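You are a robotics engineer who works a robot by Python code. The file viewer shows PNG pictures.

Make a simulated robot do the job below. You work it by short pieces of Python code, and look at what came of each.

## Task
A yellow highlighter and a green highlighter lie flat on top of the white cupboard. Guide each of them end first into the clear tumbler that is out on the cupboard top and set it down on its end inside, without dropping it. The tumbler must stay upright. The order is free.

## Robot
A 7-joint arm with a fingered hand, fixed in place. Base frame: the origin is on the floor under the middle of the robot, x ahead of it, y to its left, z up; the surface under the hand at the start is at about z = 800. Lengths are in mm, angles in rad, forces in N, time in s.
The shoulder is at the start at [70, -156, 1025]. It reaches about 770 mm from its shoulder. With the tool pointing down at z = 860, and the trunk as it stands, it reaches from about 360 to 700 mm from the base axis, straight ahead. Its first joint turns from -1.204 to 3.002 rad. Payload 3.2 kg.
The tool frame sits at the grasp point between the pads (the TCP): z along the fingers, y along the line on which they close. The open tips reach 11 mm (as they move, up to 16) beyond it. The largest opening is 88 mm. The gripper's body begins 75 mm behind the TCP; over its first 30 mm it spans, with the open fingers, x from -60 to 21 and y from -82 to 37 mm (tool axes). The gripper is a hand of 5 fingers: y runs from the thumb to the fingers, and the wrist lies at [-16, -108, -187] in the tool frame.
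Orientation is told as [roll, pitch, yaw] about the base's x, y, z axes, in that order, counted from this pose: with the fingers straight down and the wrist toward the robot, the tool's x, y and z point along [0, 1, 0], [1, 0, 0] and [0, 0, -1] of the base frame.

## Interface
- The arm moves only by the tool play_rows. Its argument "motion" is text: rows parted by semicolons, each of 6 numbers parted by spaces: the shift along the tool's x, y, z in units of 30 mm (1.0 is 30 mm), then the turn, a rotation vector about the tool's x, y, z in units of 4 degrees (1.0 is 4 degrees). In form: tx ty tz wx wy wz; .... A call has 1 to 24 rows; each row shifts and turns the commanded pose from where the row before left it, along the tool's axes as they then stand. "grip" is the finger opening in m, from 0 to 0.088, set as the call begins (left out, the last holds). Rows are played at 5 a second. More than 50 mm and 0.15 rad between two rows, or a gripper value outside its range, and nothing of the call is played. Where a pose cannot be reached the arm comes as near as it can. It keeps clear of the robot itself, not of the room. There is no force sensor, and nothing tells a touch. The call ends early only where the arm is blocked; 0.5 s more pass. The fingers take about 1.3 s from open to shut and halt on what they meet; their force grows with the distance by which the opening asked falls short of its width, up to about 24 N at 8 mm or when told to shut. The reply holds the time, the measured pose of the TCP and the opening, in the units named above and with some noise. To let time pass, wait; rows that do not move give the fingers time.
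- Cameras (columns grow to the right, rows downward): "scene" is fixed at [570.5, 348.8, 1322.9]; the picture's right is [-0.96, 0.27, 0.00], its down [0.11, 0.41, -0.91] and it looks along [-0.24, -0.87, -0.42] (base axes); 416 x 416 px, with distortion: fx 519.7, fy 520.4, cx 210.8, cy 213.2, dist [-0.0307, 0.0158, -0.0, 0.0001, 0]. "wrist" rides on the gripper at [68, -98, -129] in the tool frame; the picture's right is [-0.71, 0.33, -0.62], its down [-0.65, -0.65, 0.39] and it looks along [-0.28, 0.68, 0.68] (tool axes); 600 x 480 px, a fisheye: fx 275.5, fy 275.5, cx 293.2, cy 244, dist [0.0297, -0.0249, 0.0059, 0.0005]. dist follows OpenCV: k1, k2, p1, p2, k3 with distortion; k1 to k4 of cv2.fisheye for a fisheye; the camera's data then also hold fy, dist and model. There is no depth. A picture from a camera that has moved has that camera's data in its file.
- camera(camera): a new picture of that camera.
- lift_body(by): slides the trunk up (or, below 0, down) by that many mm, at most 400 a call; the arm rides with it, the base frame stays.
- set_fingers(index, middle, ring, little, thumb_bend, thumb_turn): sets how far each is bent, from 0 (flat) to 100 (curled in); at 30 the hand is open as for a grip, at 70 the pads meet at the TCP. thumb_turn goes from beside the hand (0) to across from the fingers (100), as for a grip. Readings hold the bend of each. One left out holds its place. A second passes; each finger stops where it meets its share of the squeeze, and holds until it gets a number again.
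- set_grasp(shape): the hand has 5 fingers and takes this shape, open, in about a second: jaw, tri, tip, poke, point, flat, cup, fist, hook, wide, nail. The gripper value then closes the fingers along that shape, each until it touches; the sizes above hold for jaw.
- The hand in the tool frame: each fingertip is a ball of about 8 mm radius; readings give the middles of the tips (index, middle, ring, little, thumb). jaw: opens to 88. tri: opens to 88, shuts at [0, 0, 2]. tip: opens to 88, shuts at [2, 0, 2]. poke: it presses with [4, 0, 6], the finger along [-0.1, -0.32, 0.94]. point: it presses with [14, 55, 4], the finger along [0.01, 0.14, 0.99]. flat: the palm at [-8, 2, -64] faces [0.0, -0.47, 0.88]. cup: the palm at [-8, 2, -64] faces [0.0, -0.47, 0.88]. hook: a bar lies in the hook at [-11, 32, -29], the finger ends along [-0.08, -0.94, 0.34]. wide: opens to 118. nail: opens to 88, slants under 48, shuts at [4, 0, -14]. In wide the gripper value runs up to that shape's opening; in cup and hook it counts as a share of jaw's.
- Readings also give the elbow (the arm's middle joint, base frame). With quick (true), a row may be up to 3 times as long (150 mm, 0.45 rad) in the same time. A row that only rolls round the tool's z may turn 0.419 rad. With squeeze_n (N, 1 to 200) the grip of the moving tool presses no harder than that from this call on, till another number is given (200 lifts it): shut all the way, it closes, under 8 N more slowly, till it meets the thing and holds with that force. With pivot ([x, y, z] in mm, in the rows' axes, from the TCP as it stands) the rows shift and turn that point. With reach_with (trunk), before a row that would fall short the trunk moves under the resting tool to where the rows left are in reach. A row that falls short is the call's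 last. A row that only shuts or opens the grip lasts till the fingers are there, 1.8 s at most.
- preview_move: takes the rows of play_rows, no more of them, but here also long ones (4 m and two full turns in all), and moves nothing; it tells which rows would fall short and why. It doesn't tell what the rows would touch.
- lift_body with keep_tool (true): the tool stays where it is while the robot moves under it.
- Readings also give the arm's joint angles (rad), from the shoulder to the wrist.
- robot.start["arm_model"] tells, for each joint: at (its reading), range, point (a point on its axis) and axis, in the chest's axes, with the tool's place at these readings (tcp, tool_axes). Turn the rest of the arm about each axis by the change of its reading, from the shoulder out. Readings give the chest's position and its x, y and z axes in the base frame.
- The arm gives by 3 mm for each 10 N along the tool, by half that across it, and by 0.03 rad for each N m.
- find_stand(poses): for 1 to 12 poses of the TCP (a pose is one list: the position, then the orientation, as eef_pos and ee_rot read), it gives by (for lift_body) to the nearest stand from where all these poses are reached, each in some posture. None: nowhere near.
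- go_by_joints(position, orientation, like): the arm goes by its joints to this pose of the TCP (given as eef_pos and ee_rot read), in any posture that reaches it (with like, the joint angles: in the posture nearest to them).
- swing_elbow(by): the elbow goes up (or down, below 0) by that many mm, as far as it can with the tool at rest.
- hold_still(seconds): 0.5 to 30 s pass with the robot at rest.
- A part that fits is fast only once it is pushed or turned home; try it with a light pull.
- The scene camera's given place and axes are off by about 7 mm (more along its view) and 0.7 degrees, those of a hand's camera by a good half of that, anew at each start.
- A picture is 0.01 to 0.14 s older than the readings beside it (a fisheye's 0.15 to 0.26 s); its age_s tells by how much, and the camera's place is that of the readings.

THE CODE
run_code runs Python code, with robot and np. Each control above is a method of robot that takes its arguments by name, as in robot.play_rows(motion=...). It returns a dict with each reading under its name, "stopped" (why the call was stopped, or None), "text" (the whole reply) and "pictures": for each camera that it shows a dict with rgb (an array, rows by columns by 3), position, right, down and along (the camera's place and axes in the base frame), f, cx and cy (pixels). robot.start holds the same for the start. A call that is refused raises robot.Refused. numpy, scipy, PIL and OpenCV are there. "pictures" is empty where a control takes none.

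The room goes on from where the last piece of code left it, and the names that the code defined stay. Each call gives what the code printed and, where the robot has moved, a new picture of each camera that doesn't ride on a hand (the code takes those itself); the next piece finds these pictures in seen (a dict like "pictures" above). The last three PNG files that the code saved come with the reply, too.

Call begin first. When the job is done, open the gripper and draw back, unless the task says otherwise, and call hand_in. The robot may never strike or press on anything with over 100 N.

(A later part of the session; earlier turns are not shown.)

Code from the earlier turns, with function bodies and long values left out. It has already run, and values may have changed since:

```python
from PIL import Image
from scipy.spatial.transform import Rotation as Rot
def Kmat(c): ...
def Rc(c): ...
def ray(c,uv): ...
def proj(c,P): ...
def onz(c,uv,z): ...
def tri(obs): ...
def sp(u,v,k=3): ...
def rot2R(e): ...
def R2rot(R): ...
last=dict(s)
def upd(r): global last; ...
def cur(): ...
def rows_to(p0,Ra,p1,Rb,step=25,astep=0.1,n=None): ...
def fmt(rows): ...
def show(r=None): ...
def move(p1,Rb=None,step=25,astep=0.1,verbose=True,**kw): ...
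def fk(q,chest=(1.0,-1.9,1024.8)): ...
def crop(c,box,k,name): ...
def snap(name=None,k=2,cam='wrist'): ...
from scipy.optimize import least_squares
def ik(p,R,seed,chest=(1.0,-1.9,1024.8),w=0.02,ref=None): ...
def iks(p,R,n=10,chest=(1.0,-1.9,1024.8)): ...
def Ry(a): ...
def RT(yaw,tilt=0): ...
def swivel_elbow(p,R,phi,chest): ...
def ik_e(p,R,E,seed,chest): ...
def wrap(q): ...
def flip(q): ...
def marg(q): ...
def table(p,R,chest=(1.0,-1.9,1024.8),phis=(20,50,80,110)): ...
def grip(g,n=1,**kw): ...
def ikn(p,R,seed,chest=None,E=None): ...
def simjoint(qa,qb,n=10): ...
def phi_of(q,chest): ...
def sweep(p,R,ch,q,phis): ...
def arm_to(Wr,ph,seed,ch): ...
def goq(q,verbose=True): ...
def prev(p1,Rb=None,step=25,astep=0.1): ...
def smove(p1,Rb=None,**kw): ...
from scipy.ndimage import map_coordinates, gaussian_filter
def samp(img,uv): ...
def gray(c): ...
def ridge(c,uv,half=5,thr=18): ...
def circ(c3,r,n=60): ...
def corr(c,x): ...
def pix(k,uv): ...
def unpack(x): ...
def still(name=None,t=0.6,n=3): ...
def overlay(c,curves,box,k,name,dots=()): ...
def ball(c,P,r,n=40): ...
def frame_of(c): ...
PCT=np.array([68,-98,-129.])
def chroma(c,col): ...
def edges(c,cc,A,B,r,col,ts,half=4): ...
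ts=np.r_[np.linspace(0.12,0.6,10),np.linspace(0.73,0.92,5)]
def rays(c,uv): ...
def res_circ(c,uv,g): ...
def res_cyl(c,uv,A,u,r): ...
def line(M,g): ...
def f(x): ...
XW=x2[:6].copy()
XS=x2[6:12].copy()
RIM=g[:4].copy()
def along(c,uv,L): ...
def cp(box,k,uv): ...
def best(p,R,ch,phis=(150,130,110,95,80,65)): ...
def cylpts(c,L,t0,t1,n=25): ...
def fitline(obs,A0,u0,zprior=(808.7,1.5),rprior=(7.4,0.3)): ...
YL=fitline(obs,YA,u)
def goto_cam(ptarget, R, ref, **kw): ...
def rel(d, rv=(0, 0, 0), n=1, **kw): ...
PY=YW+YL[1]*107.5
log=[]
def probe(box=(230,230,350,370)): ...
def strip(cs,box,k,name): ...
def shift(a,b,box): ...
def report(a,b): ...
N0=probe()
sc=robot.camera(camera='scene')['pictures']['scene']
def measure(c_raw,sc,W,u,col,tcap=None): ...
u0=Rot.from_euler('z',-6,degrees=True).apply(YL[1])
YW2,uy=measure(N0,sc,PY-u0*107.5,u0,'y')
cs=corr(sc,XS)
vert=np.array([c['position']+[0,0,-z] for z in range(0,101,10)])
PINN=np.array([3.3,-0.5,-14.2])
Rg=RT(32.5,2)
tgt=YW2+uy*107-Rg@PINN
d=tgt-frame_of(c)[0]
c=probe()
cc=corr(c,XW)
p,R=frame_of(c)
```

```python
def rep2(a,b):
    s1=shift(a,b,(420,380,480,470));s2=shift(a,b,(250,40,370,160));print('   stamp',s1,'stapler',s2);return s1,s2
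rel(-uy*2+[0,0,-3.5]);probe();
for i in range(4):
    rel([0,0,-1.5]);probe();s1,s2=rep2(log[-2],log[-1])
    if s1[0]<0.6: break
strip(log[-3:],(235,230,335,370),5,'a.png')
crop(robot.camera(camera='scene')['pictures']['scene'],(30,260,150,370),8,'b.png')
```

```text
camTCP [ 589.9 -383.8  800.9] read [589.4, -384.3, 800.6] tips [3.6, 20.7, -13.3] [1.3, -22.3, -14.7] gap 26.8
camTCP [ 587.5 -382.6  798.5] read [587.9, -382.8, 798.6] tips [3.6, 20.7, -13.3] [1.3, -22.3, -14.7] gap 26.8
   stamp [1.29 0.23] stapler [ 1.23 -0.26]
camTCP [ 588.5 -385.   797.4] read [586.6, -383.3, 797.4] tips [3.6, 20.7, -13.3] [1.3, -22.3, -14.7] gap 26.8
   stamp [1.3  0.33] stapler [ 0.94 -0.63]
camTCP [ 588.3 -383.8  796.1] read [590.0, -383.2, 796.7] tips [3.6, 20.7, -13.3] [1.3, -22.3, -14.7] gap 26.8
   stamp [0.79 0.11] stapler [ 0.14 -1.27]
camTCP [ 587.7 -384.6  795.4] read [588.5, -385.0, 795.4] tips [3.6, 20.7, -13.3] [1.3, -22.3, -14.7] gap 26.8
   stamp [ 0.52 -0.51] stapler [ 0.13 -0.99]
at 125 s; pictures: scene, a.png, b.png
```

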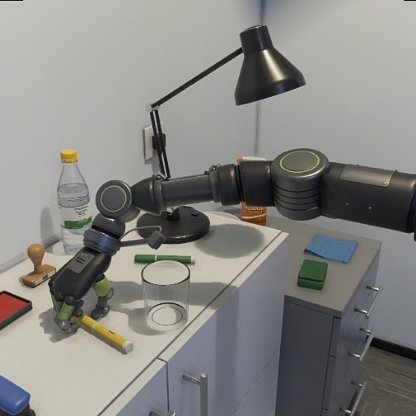

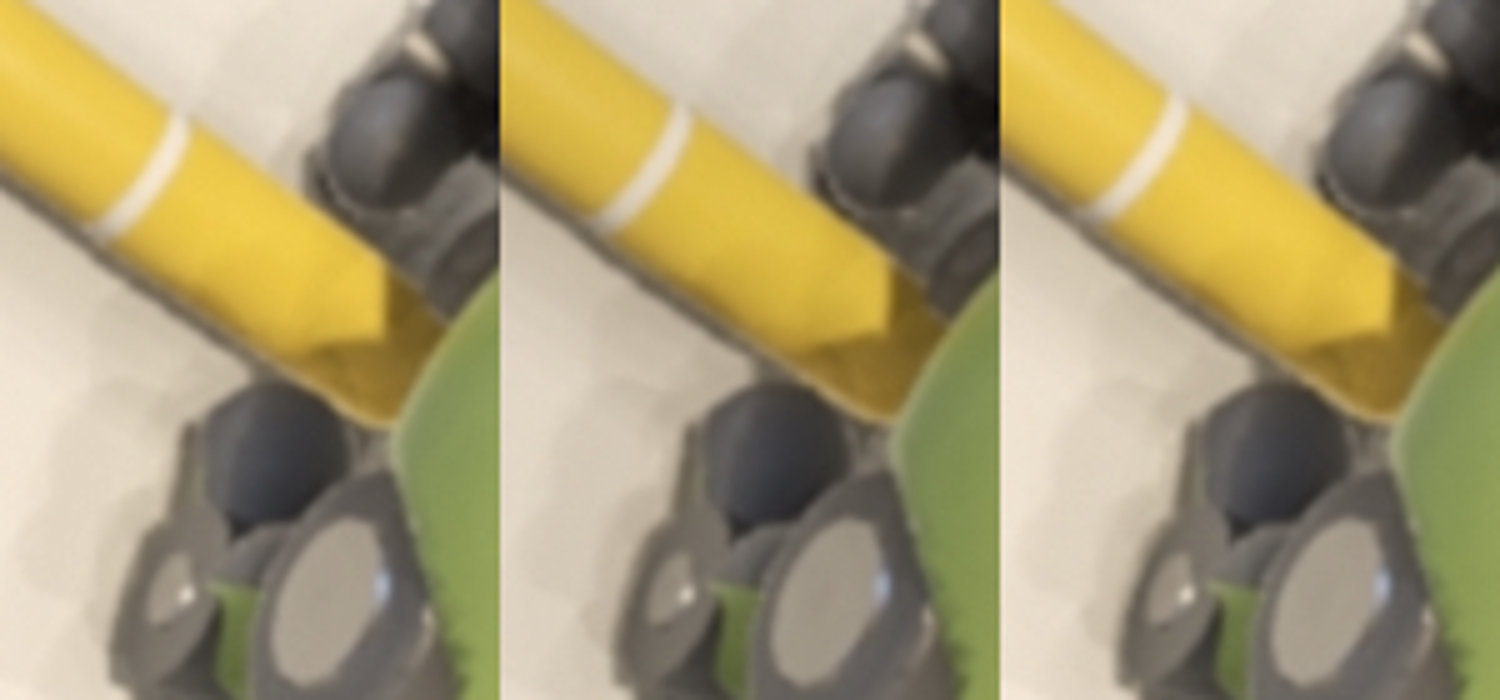

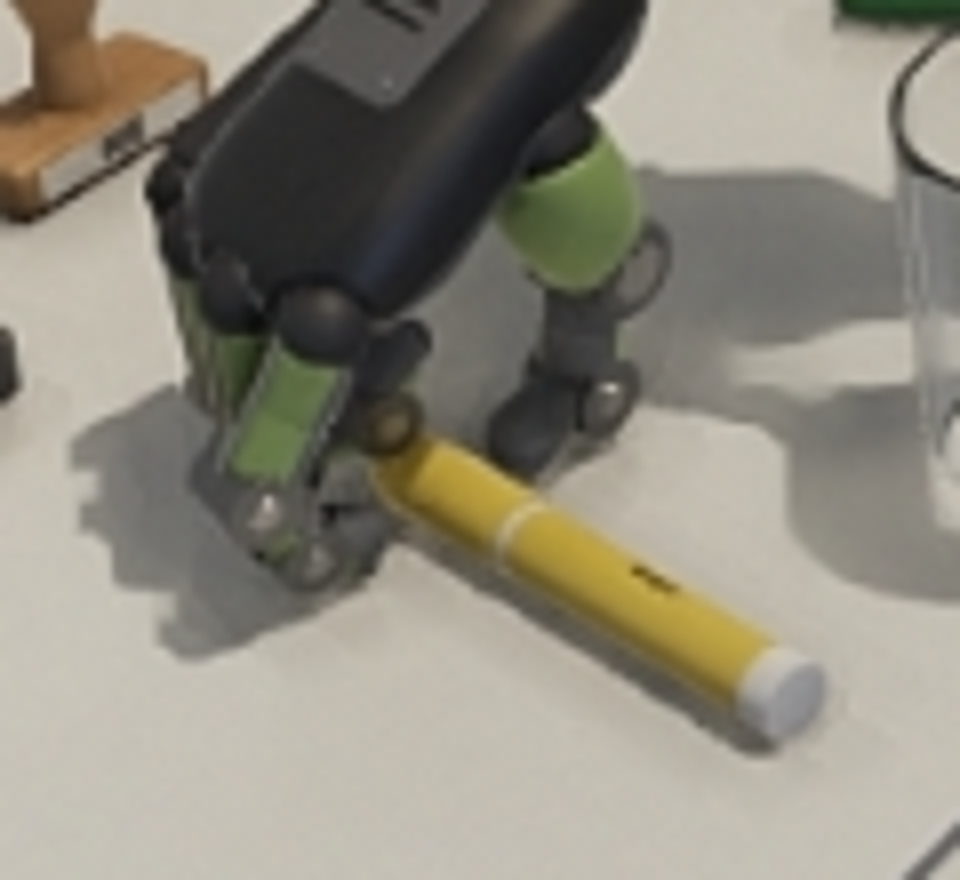

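```python
grip(0.0,1,squeeze_n=5);probe()
rel([0,0,9],n=2);probe()
def mwatch(n,t=1.0,lo=6,hi=16):
    for i in range(n):
        upd(robot.hold_still(seconds=t));probe()
        try: print('    ',shift(log[-2],log[-1],(122,160,170,205)),shift(log[-2],log[-1],(245,245,280,285)))
        except Exception as e: print('no track')
        if not lo<last['finger_gap']<hi: break
k0=len(log)
mwatch(6)
strip([log[k0-2],log[k0-1],log[-1]],(110,150,340,350),2,'a.png')
crop(robot.camera(camera='scene')['pictures']['scene'],(30,260,150,370),8,'b.png')
```

```text
camTCP [ 587.7 -384.5  795.2] read [588.5, -384.9, 795.2] tips [5.2, 11.6, -14.2] [2.0, -16.9, -13.8] gap 10.8
camTCP [ 588.2 -384.1  804.8] read [589.2, -383.5, 804.5] tips [5.2, 11.6, -14.2] [2.0, -16.9, -13.8] gap 10.8
camTCP [ 588.1 -384.1  804.8] read [589.1, -383.5, 804.4] tips [5.2, 11.6, -14.2] [2.0, -16.9, -13.8] gap 10.8
     [0.17 0.05] [ 0.02 -0.  ]
camTCP [ 588.1 -384.1  804.8] read [589.1, -383.5, 804.4] tips [5.2, 11.6, -14.2] [2.0, -16.9, -13.8] gap 10.8
     [-0.06 -0.01] [ 0.01 -0.02]
camTCP [ 588.1 -384.1  804.8] read [589.1, -383.5, 804.4] tips [5.2, 11.6, -14.2] [2.0, -16.9, -13.8] gap 10.8
     [0.04 0.  ] [ 0.   -0.01]
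camTCP [ 588.1 -384.1  804.8] read [589.1, -383.5, 804.4] tips [5.2, 11.6, -14.2] [2.0, -16.9, -13.8] gap 10.8
     [ 0.   -0.03] [-0.01  0.03]
camTCP [ 588.1 -384.1  804.8] read [589.1, -383.5, 804.4] tips [5.2, 11.6, -14.2] [2.0, -16.9, -13.8] gap 10.8
     [-0.01  0.02] [-0.01 -0.01]
camTCP [ 588.1 -384.1  804.8] read [589.1, -383.5, 804.4] tips [5.2, 11.6, -14.2] [2.0, -16.9, -13.8] gap 10.8
     [-0.04 -0.  ] [0.01 0.02]
at 138 s; pictures: scene, a.png, b.png
```

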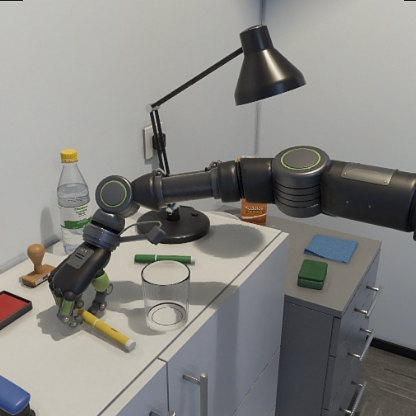

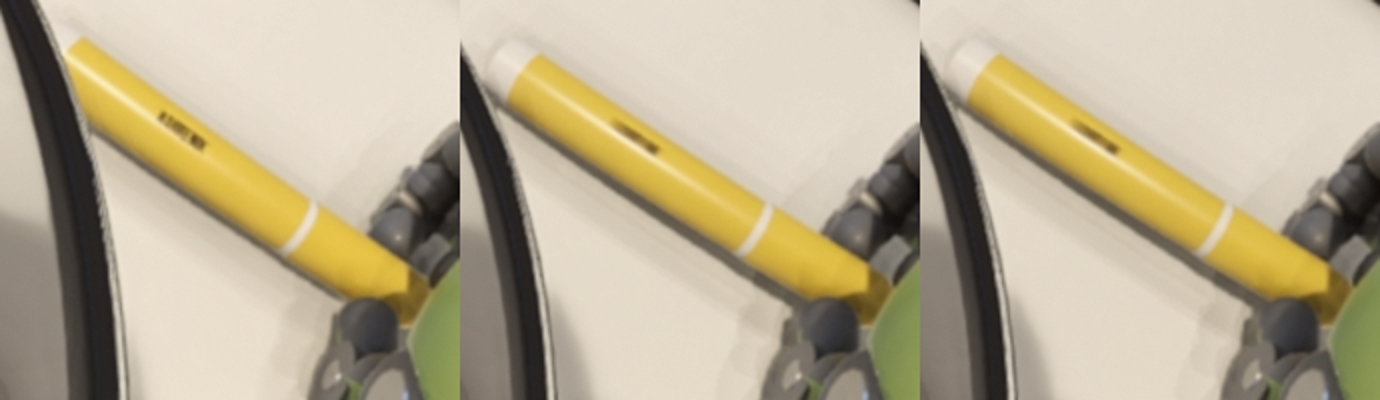

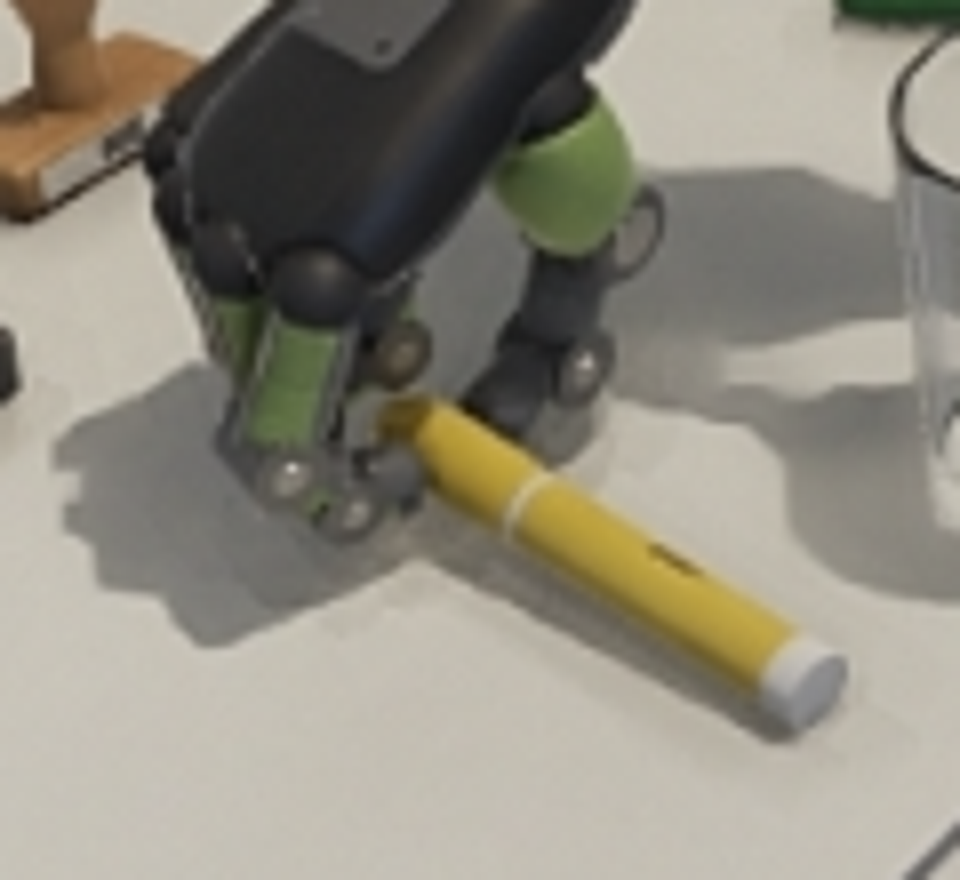

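```python
rel([0,0,16],n=3);probe();k0=len(log)
mwatch(2)
strip([log[k0-2],log[k0-1],log[-1]],(110,150,340,350),2,'a.png')
crop(robot.camera(camera='scene')['pictures']['scene'],(30,260,150,370),8,'b.png')
```

```text
camTCP [ 587.5 -382.8  819.5] read [588.7, -383.2, 819.8] tips [5.9, 11.1, -14.7] [2.0, -16.7, -13.2] gap 10.9
camTCP [ 587.5 -382.8  819.5] read [588.7, -383.2, 819.7] tips [5.9, 11.1, -14.7] [2.0, -16.7, -13.2] gap 10.9
     [ 0.33 -0.51] [ 0.07 -0.29]
camTCP [ 587.5 -382.8  819.5] read [588.7, -383.2, 819.7] tips [4.7, 11.8, -13.9] [2.0, -16.7, -13.2] gap 10.9
     [ 0.02 -0.01] [0.01 0.02]
at 142 s; pictures: scene, a.png, b.png
```

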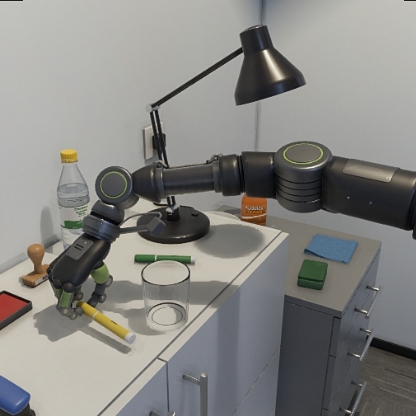

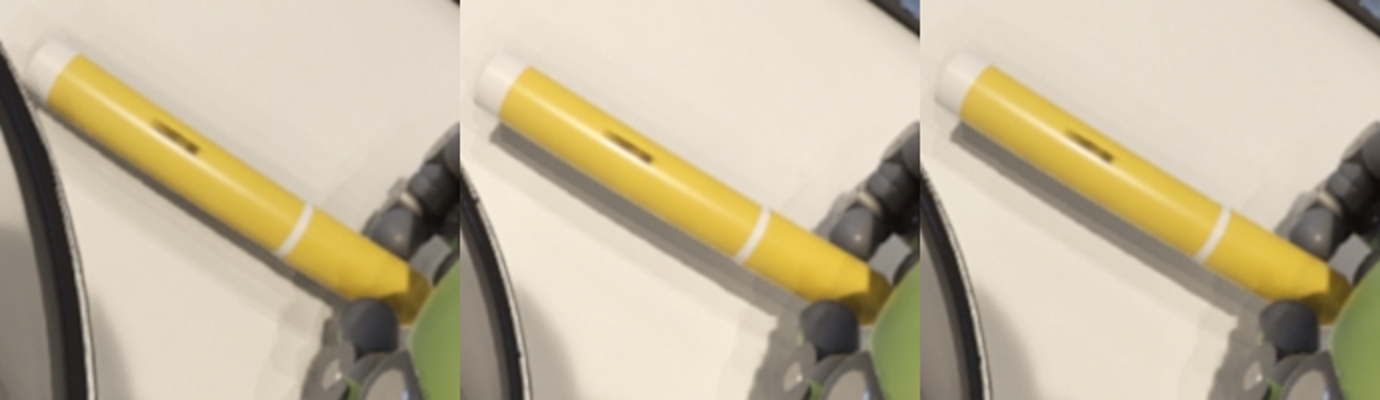

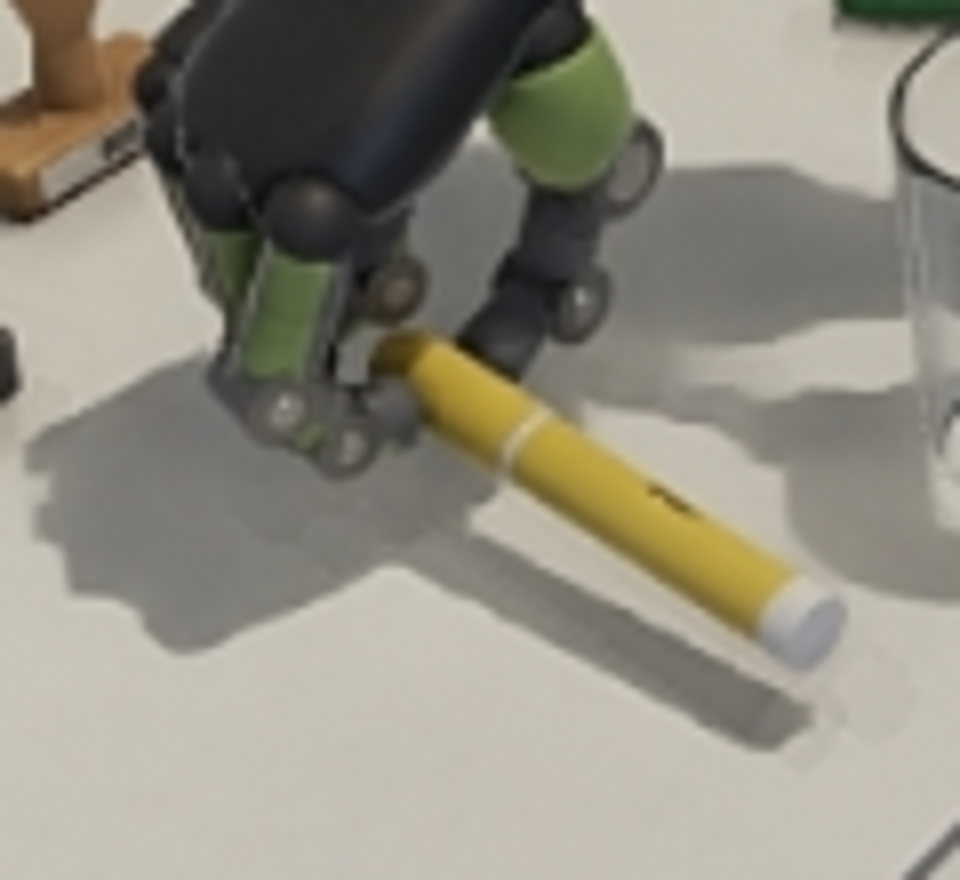

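```python
def fit3d(c_raw,sc,Pp,d,col,sbot,use_scene=True,tr=(30,92),half0=10,verbose=True,tmask=None):
    # Pp: a point on the axis near the pinch, d: direction to the free end (base frame)
    c=corr(c_raw,XW);cs=corr(sc,XS) if sc is not None else None;p,R=frame_of(c_raw);tp=c_raw['tips'][[0,4]].mean(0);pin=p+R@tp
    for it in range(3):
        A=Pp;B=Pp+d*100;tt=np.linspace(tr[0],tr[1],18)/100
        obs=[(c,edges(c_raw,c,A,B,7.4,col,tt,half=half0 if it==0 else 3))]
        if use_scene and cs is not None:
            e=edges(sc,cs,A,B,7.4,col,tt,half=4 if it==0 else 2.5)
            if len(e)>5: obs.append((cs,e))
        a=np.cross(d,[0.3,0.4,0.85]);a/=np.linalg.norm(a);b=np.cross(d,a)
        def mk(x):
            u_=d+a*x[2]+b*x[3];return Pp+a*x[0]+b*x[1],u_/np.linalg.norm(u_),7.4
        def f(x):
            A_,u_,_=mk(x);w_=pin-A_;w_=w_-u_*(w_@u_)
            return np.r_[np.concatenate([res_cyl(c_,uv,A_,u_,7.4)/(0.3 if c_ is c else 0.8)/np.sqrt(len(uv)/4) for c_,uv in obs]),w_/1.5]
        so=least_squares(f,np.zeros(4),loss='soft_l1',x_scale=[1,1,.01,.01]);Pp,d,_=mk(so.x)
    Pp=Pp+d*((pin-Pp)@d)
    if verbose: print('n',[len(o[1]) for o in obs],'rms %.2f'%np.sqrt(np.mean(so.fun**2)),'in tool: P',R.T@(Pp-p),'d',R.T@d)
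    return Pp,d
def bandpos(c_raw,Pp,d,col,lo,hi):
    c=corr(c_raw,XW);g_=gaussian_filter(chroma(c_raw,col),0.4);tt=np.arange(lo,hi,0.25);v=0
    for sg in (-0.6,0.6):
        Pl=Pp+tt[:,None]*d;nn=np.cross(d,Pl-c['position']);nn/=np.linalg.norm(nn,axis=1)[:,None];vv=np.cross(d,nn);vv*=np.sign(np.sum(vv*(c['position']-Pl),1))[:,None]
        v=v+samp(g_,proj(c,Pl+7.4*(sg*nn+0.8*vv)))
    return tt,v
c=log[-1];sc=seen['scene'];p,R=frame_of(c)
d0=np.array([0.98,-0.15,0.1]);d0/=np.linalg.norm(d0)
Pp,d=fit3d(c,sc,p+R@[3.5,-2.5,-13.5],R@d0,'y',105)
tt,v=bandpos(c,Pp,d,'y',15,110);m=tt<40;tb=tt[m][v[m].argmin()];m=tt>80;tp=tt[m][np.gradient(v)[m].argmin()];print('band',tb,'plug',tp,'-> end',tb+79,tp+7.8)
HP=R.T@(Pp-p);HD=R.T@d;HS=(tb+79+tp+7.8)/2
cc=corr(c,XW);overlay(cc,[(cylpts(cc,(Pp,d,7.4),HS-121.5,HS),'blue')],(100,160,360,360),4,'a.png')
cs=corr(sc,XS);overlay(cs,[(cylpts(cs,(Pp,d,7.4),HS-121.5,HS),'blue')],(50,270,150,360),9,'b.png')
def chain(wp,step=20,astep=0.07):
    p0,Ra=cur();rows=[]
    for p1,Rb in wp:
        rows+=rows_to(p0,Ra,np.array(p1,float),Rb,step,astep);p0,Ra=np.array(p1,float),Rb
    return rows
for yaw in (-70,-55):
    wp=[((570,-370,920),RT(25,-10)),((530,-350,1010),RT(-20,-45)),((480,-350,1015),RT(yaw,-62)),((480,-350,905),RT(yaw,-62))]
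    rows=chain(wp,40,0.14);print(len(rows),robot.preview_move(motion=fmt(rows))['text'])
```

```text
n [36, 36] rms 0.34 in tool: P [  3.52   -2.177 -14.56 ] d [ 0.984 -0.121  0.133]
band 28.75 plug 99.5 -> end 107.75 107.3
21 every row is in reach
fingertips at the last pose, as now bent (base frame): [[497.0, -356.0, 907.0], [514.0, -337.0, 937.0], [510.0, -336.0, 955.0], [507.0, -333.0, 970.0], [485.0, -330.0, 910.0]]
19 every row is in reach
fingertips at the last pose, as now bent (base frame): [[498.0, -352.0, 908.0], [510.0, -329.0, 937.0], [505.0, -328.0, 955.0], [502.0, -327.0, 970.0], [479.0, -329.0, 910.0]]
at 142 s; pictures: scene, a.png, b.png
```

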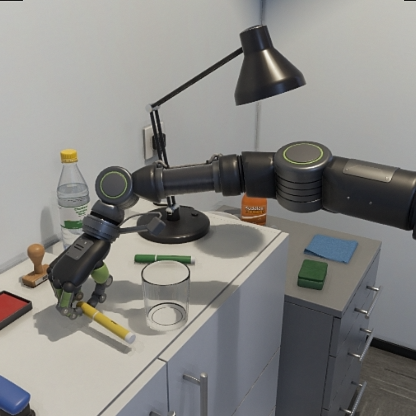

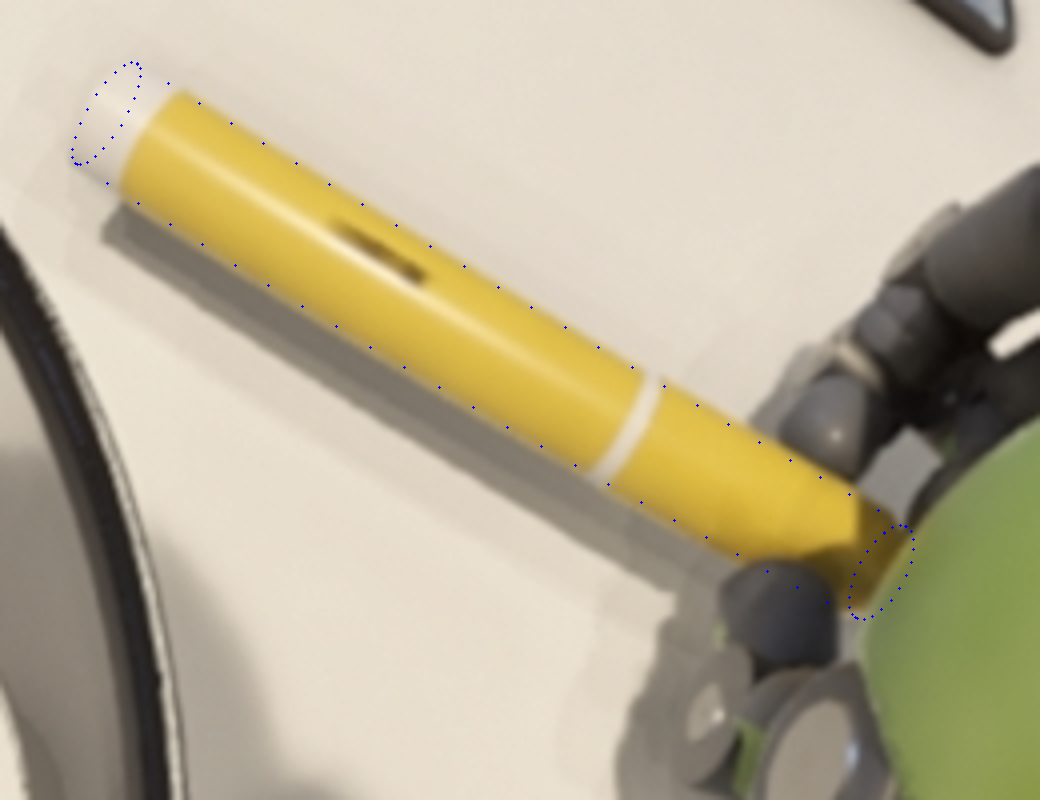

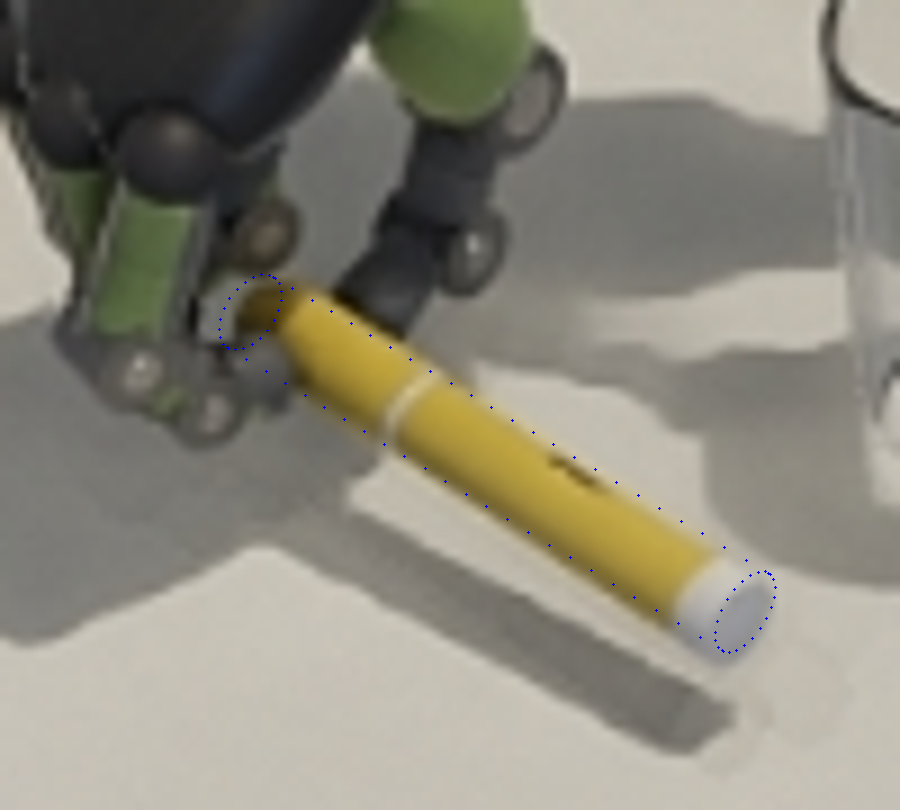

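```python
def play(wp,step=12,astep=0.05):
    rows=chain(wp,step,astep)
    for i in range(0,len(rows),24):
        r=upd(robot.play_rows(motion=fmt(rows[i:i+24])))
        if r['stopped']: print('STOPPED',r['text']);break
    show()
play([((585,-380,850),RT(32,0)),((570,-370,920),RT(25,-12))])
assert 8<last['finger_gap']<14
play([((540,-350,1000),RT(-20,-48))])
c=probe();Image.fromarray(c['rgb']).resize((1200,960),Image.BICUBIC).save('w.png')
```

```text
t 145.1 pos [569.2, -369.2, 918.8] rot [-0.21, 0.002, 0.436] gap 10.9 stopped None 
 q [2.129, 1.271, 1.093, 1.375, -1.36, -0.99, -0.454] elbow [157.5, -387.6, 1072.2] chest [0.6, -1.0, 1033.5] 
 bend [76.0, 99.0, 100.0, 100.0, 45.0, 100.0] tips [[4.7, 11.8, -13.9], [-10.7, -0.2, -47.4], [-29.5, -3.3, -54.1], [-41.8, -6.3, -58.6], [3.0, -17.3, -13.2]]
t 149.5 pos [540.0, -350.1, 1001.4] rot [-0.841, 0.0, -0.346] gap 10.9 stopped None 
 q [2.243, 0.906, 1.019, 1.606, -2.182, -1.684, 0.574] elbow [214.4, -337.4, 1130.9] chest [1.7, -1.5, 1034.8] 
 bend [76.0, 99.0, 100.0, 100.0, 45.0, 100.0] tips [[4.7, 11.8, -13.9], [-10.7, -0.2, -47.4], [-29.5, -3.3, -54.1], [-41.8, -6.3, -58.6], [2.4, -16.9, -14.2]]
camTCP [ 539.3 -350.8 1001.2] read [539.9, -350.2, 1001.3] tips [4.7, 11.8, -13.9] [2.4, -16.9, -14.2] gap 10.9
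at 150 s; pictures: scene, w.png
```

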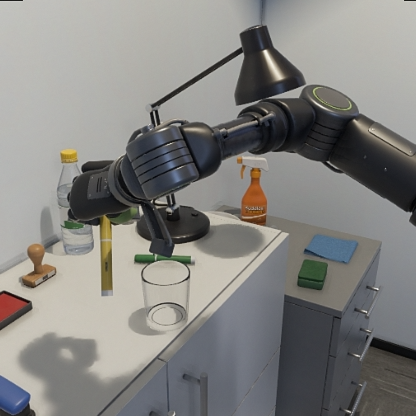

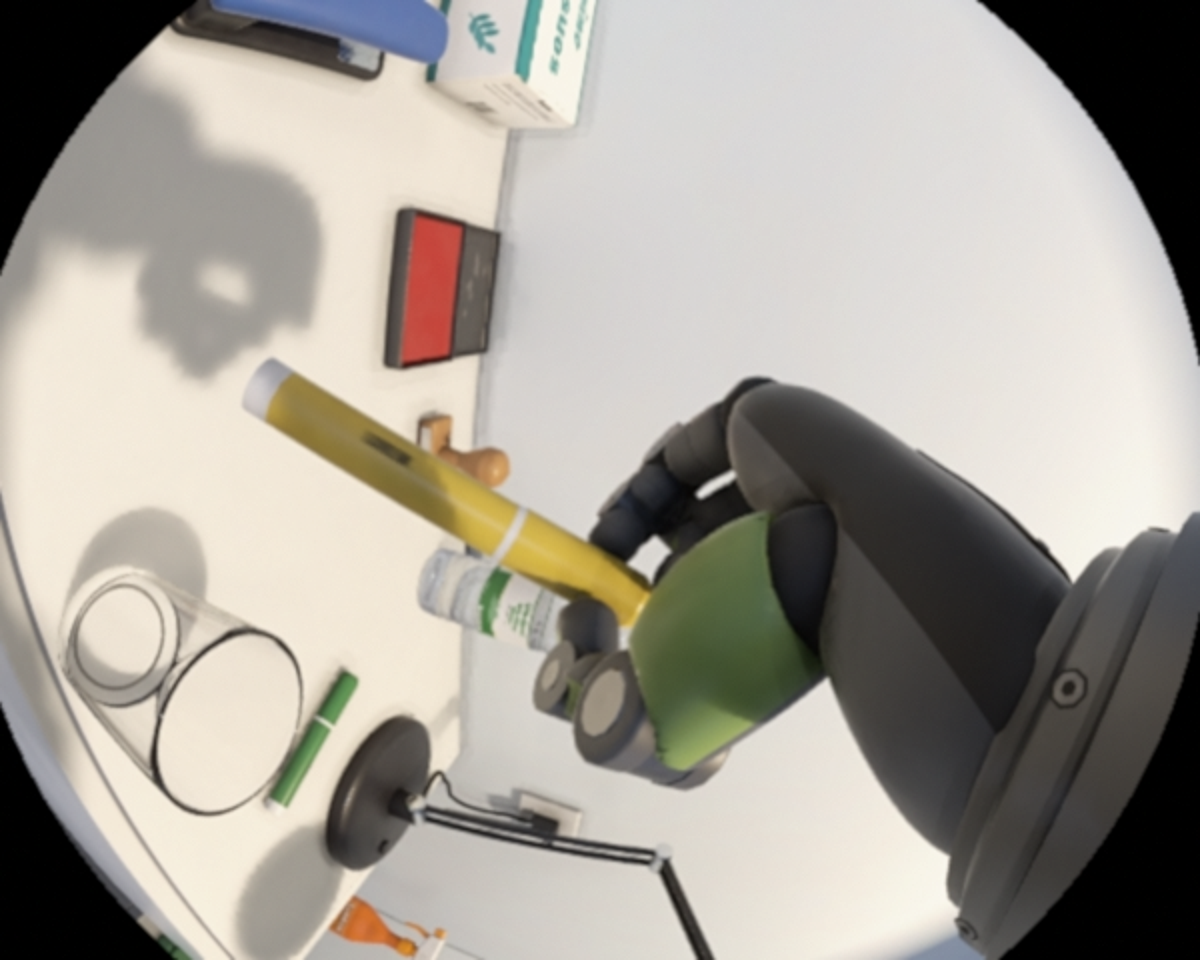

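```python
sc=seen['scene'];p,R=frame_of(c)
Pp,d=fit3d(c,sc,p+R@HP,R@HD,'y',HS)
HP=R.T@(Pp-p);HD=R.T@d
Rp=RT(-65,-63);dd=Rp@HD;print('lean',np.degrees(np.arccos(-dd[2])),'az',np.degrees(np.arctan2(-dd[1],-dd[0])))
ld=-dd[:2]/np.linalg.norm(dd[:2])
def tcp_for(end,R): return np.array(end)-R@(HP+HD*HS)
pre=tcp_for(np.r_[RIM[:2]-ld*6,918],Rp);fin=tcp_for(np.r_[RIM[:2]-ld*6,810],Rp);print(pre,fin)
wp=[((530,-350,1020),RT(-40,-55)),(pre,Rp),(fin,Rp)]
print(robot.preview_move(motion=fmt(chain(wp,30,0.1)))['text'])
best(fin,Rp,last['chest position']);best(pre,Rp,last['chest position']);best(fin,Rp,(1,-2,1130))
```

```text
n [33, 36] rms 0.55 in tool: P [  3.585  -2.478 -14.227] d [ 0.983 -0.114  0.146]
lean 19.641396467771596 az -135.18967983085682
[ 416.925 -392.289 1016.004] [ 416.925 -392.289  908.004]
every row is in reach
fingertips at the last pose, as now bent (base frame): [[435.0, -398.0, 910.0], [451.0, -377.0, 938.0], [447.0, -376.0, 957.0], [444.0, -374.0, 972.0], [422.0, -372.0, 912.0]]
   best m 0.18 ph 150 [ 2.29  0.49  0.27  1.45 -1.53 -1.83  1.12] elb [ 257. -267. 1162.] wr [ 516. -227. 1007.] [(130, -0.03), (110, -0.22)]
   best m 0.07 ph 150 [ 2.51  0.46  0.25  1.41 -1.53 -1.93  0.89] elb [ 226. -260. 1202.] wr [ 516. -227. 1115.] [(130, -0.13), (110, -0.32)]
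   best m 0.26 ph 150 [ 2.01  0.49  0.33  1.35 -1.56 -1.74  1.26] elb [ 285. -265. 1201.] wr [ 516. -227. 1007.] [(130, 0.07), (110, -0.11)]
at 150 s; pictures: scene
```

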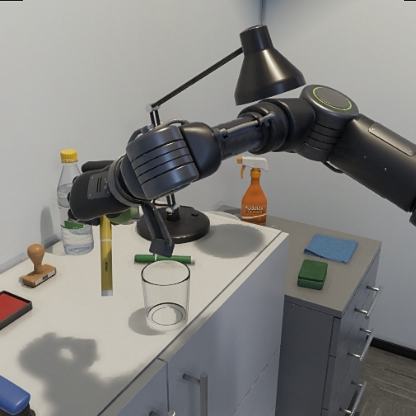

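```python
Rp=RT(-20,-62);dd=Rp@HD;print('lean',np.degrees(np.arccos(-dd[2])),'az',np.degrees(np.arctan2(-dd[1],-dd[0])))
ld=-dd[:2]/np.linalg.norm(dd[:2])
pre=tcp_for(np.r_[RIM[:2]-ld*8,915],Rp);fin=tcp_for(np.r_[RIM[:2]-ld*8,808],Rp);print(pre,fin)
wp=[((530,-365,1018),RT(-20,-56)),(pre,Rp),(fin,Rp)]
t=robot.preview_move(motion=fmt(chain(wp,30,0.1)))['text'];print(t)
assert 'every row' in t
play(wp[:2])
c=probe();sc=robot.camera(camera='scene')['pictures']['scene'];p,R=frame_of(c)
Pp,d=fit3d(c,sc,p+R@HP,R@HD,'y',HS,use_scene=False)
print('end',Pp+d*HS)
def look(c,sc,Pp,d,boxw=(30,120,350,440),boxs=(110,200,230,345)):
    cc=corr(c,XW);cs=corr(sc,XS)
    cv=lambda k:[(cylpts(k,(Pp,d,7.4),HS-121.5,HS),'blue'),(circ(RIM[:3],RIM[3],90),'red'),(circ([*RIM[:2],811],33,60),'green')]
    overlay(cc,cv(cc),boxw,3,'a.png');overlay(cs,cv(cs),boxs,7,'b.png')
look(c,sc,Pp,d)
```

```text
lean 20.58489592797441 az -91.0948402828464
[ 447.113 -406.788 1012.146] [ 447.113 -406.788  905.146]
every row is in reach
fingertips at the last pose, as now bent (base frame): [[463.0, -398.0, 907.0], [460.0, -372.0, 936.0], [456.0, -374.0, 955.0], [452.0, -375.0, 970.0], [436.0, -389.0, 910.0]]
t 152.7 pos [448.1, -407.8, 1010.4] rot [-1.079, 0.003, -0.35] gap 10.9 stopped None 
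 q [2.498, 1.246, 0.812, 2.007, -2.447, -1.857, 0.41] elbow [144.3, -387.2, 1102.5] chest [1.4, -1.9, 1034.8] 
 bend [76.0, 99.0, 100.0, 100.0, 45.0, 100.0] tips [[4.7, 11.8, -13.9], [-10.7, -0.2, -47.4], [-29.5, -3.3, -54.1], [-41.8, -6.3, -58.6], [2.4, -16.9, -14.2]]
camTCP [ 447.7 -407.6 1011.7] read [448.1, -407.9, 1010.3] tips [4.7, 11.8, -13.9] [2.4, -16.9, -14.2] gap 10.9
n [36] rms 0.42 in tool: P [  3.583  -1.939 -13.927] d [ 0.98  -0.088  0.177]
end [ 452.893 -359.453  913.253]
at 153 s; pictures: scene, a.png, b.png
```

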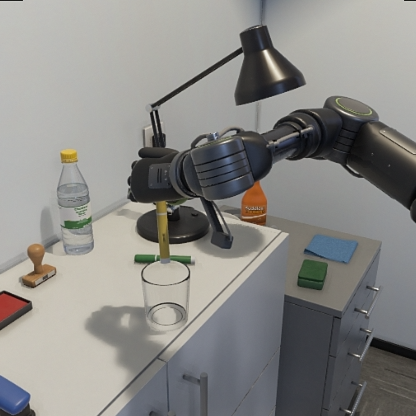

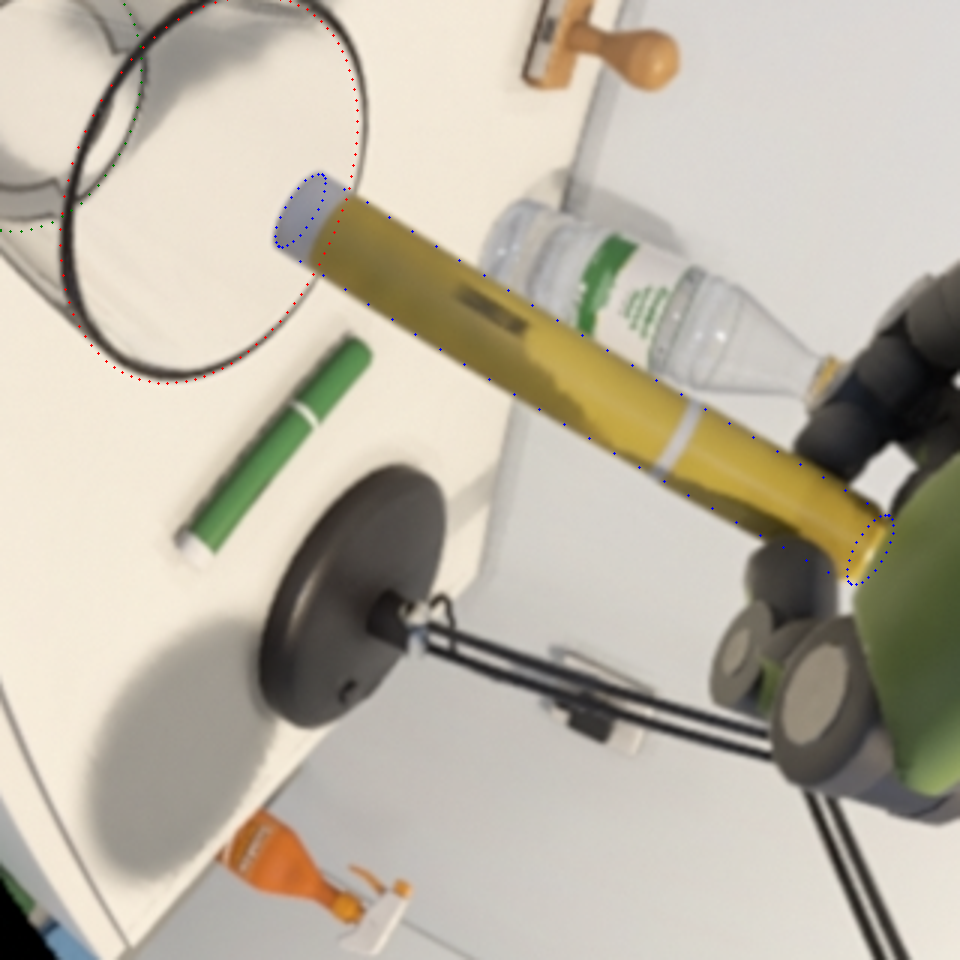

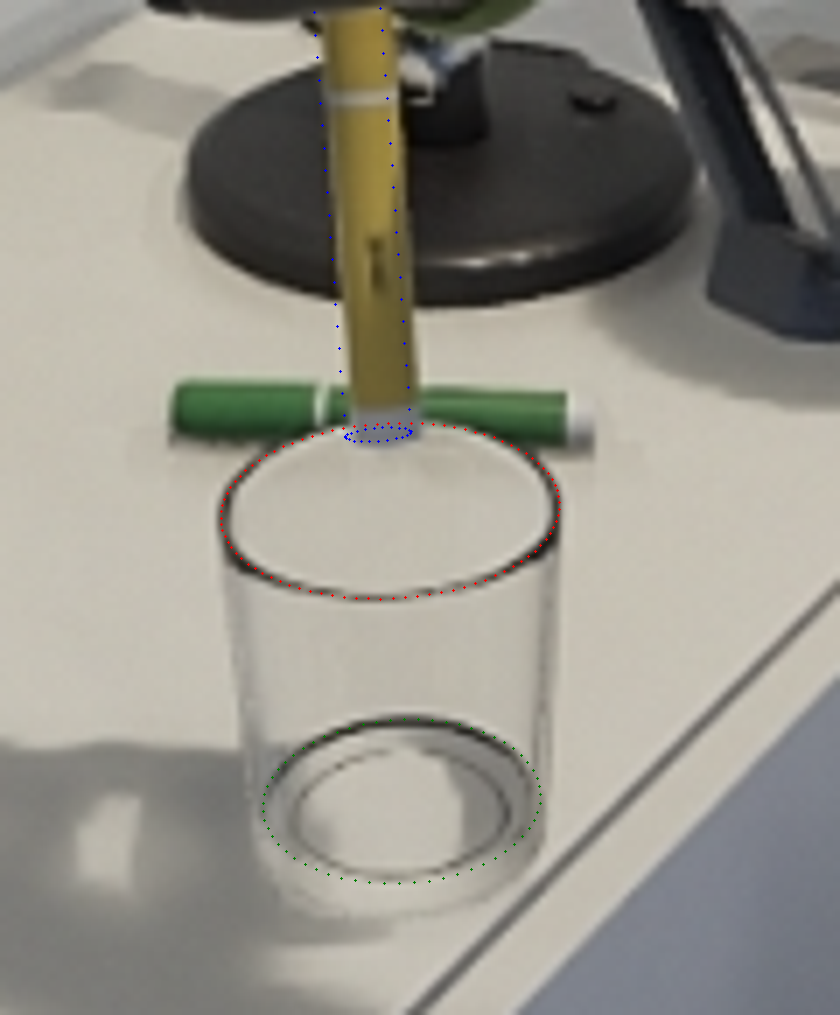

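```python
HP=R.T@(Pp-p);HD=np.array([0.98,-0.098,0.168]);HD/=np.linalg.norm(HD)
rel([-1,1.5,-40],n=6)
c=probe();sc=robot.camera(camera='scene')['pictures']['scene'];p,R=frame_of(c);print('end',p+R@(HP+HD*HS))
assert 8<last['finger_gap']<14
rel([0,0,-42],n=7);show()
c=probe();sc=robot.camera(camera='scene')['pictures']['scene'];p,R=frame_of(c);Pp=p+R@HP;d=R@HD;print('end',Pp+d*HS)
look(c,sc,Pp,d,boxw=(50,80,370,400))
```

```text
camTCP [ 445.7 -407.6  971.6] read [446.2, -408.6, 971.4] tips [4.7, 11.8, -13.9] [2.4, -16.9, -14.2] gap 10.9
end [ 450.14  -358.266  873.565]
t 156.9 pos [444.9, -405.0, 929.2] rot [-1.079, 0.002, -0.35] gap 10.9 stopped None 
 q [2.33, 1.272, 0.742, 2.058, -2.55, -1.805, 0.604] elbow [151.0, -388.5, 1081.9] chest [1.6, -1.5, 1033.7] 
 bend [76.0, 99.0, 100.0, 100.0, 45.0, 100.0] tips [[4.7, 11.8, -13.9], [-10.7, -0.2, -47.4], [-29.5, -3.3, -54.1], [-41.8, -6.3, -58.6], [2.4, -16.9, -14.2]]
camTCP [ 445.8 -406.3  929.3] read [444.9, -405.1, 929.2] tips [4.7, 11.8, -13.9] [2.4, -16.9, -14.2] gap 10.9
end [ 450.256 -356.792  831.352]
at 157 s; pictures: scene, a.png, b.png
```

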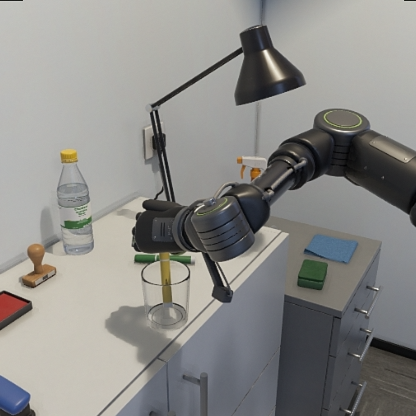

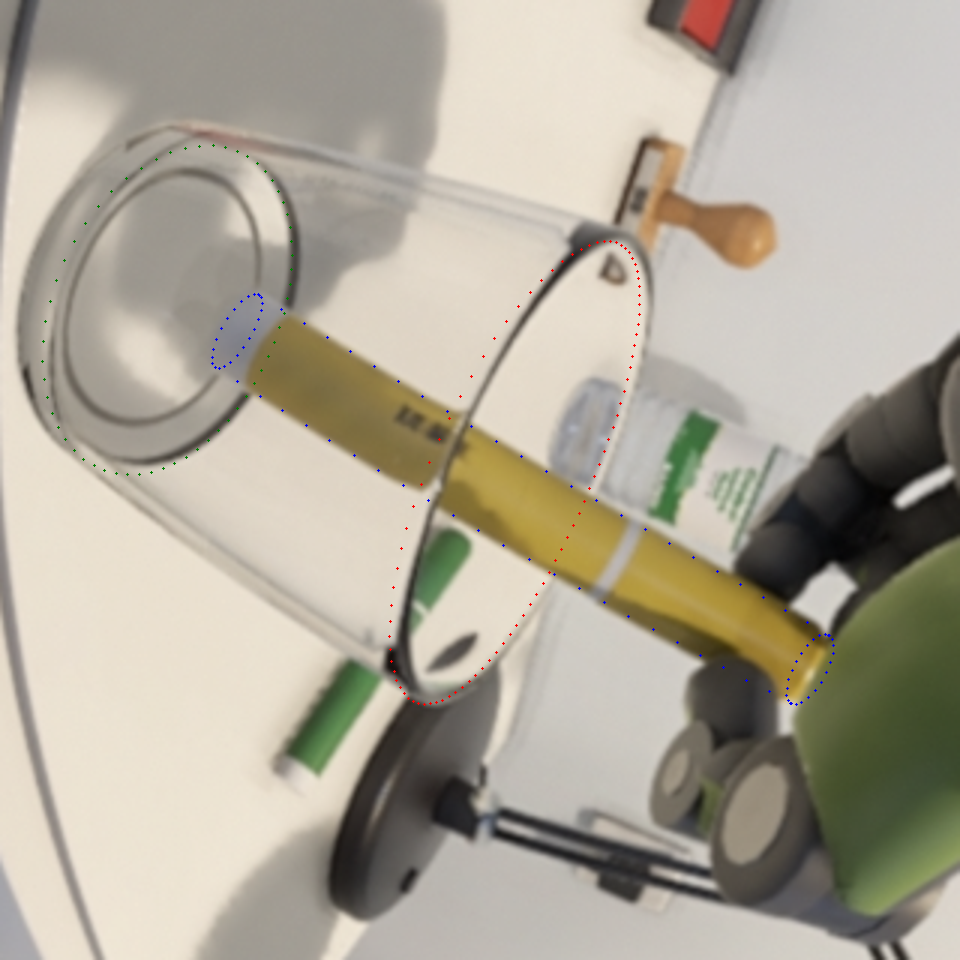

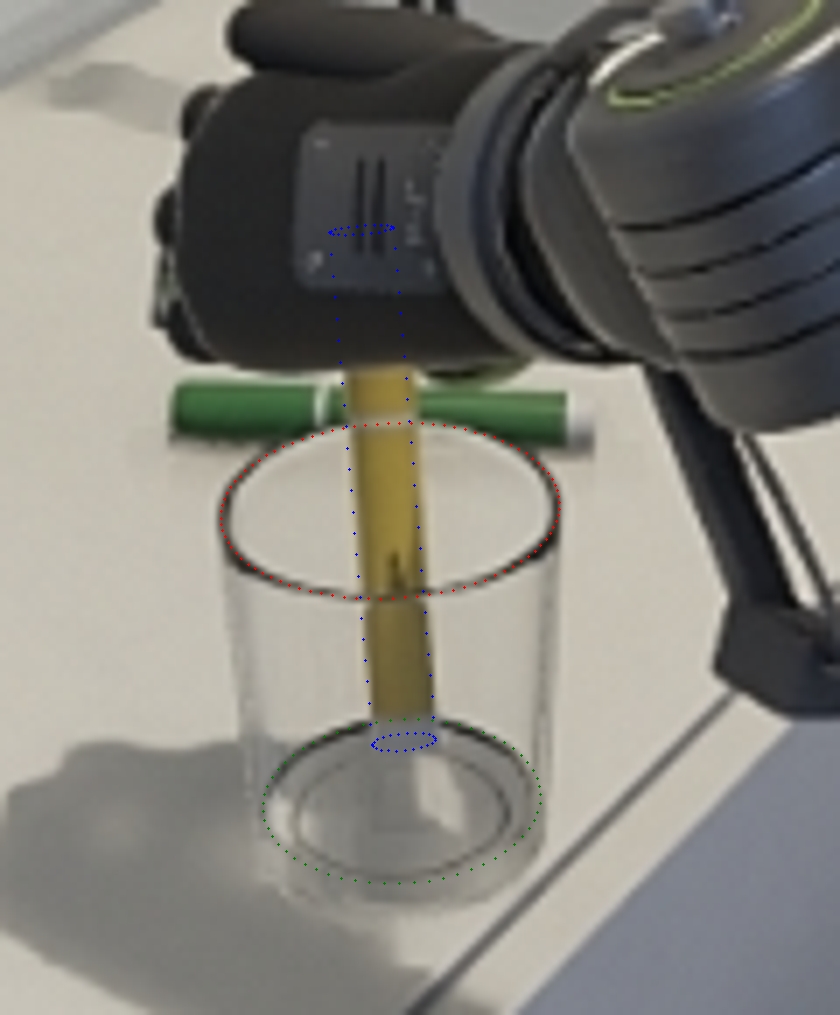

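```python
def fitrim(c_raw,g0=None):
    cc=corr(c_raw,XW);g_=np.array(RIM[:3] if g0 is None else g0,float)
    for it,h in enumerate((6,3)):
        uv=ridge(c_raw,proj(cc,circ(g_,RIM[3],120)),half=h,thr=20)
        so=least_squares(lambda x:np.r_[res_circ(cc,uv,np.r_[x,RIM[3]]),(x-g_)/10],g_,loss='cauchy',f_scale=0.7);g_=so.x
    return g_,len(uv),np.median(np.abs(so.fun))
gr=fitrim(c);print(gr)
ref=c
def track(c,ref,boxes):
    out=[]
    for b in boxes:
        try: out.append(shift(ref,c,b))
        except Exception: out.append(None)
    return out
BX=[(238,247,272,285),(290,255,325,285),(278,298,312,335)]
def step(dv):
    rel(dv,n=max(1,int(np.linalg.norm(dv)/3)));c=probe();p,R=frame_of(c);print('    end',(p+R@(HP+HD*HS)).round(1),'band/index/thumb',*track(c,ref,BX));return c
c=step([0,0,-9])
c=step([0,0,-3])
c=step([0,0,-2])
gr=fitrim(c,gr[0]);print(gr)
sc=robot.camera(camera='scene')['pictures']['scene'];p,R=frame_of(c);Pp=p+R@HP;d=R@HD
look(c,sc,Pp,d,boxw=(50,80,370,400))
```

```text
(array([ 451.831, -363.086,  893.288]), 58, np.float64(0.5997781487608773))
camTCP [ 447.7 -407.   921.2] read [447.2, -407.2, 920.5] tips [4.7, 11.8, -13.9] [2.4, -16.9, -14.2] gap 10.9
    end [ 452.  -357.5  823.3] band/index/thumb [0.23 0.17] [0.19 0.08] [0.01 0.01]
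camTCP [ 447.7 -405.1  917.3] read [447.8, -406.3, 917.0] tips [4.7, 11.8, -13.9] [2.4, -16.9, -14.2] gap 10.9
    end [ 452.2 -355.7  819.3] band/index/thumb [0.42 0.28] [0.2  0.11] [-0.    0.02]
camTCP [ 446.4 -406.1  915.3] read [446.7, -405.6, 914.4] tips [4.7, 11.8, -13.9] [2.4, -16.9, -14.2] gap 10.9
    end [ 450.8 -356.7  817.3] band/index/thumb [0.16 0.11] [0.21 0.1 ] [-0.03 -0.  ]
(array([ 451.26 , -364.493,  893.318]), 45, np.float64(0.28078463750041405))
at 161 s; pictures: scene, a.png, b.png
```

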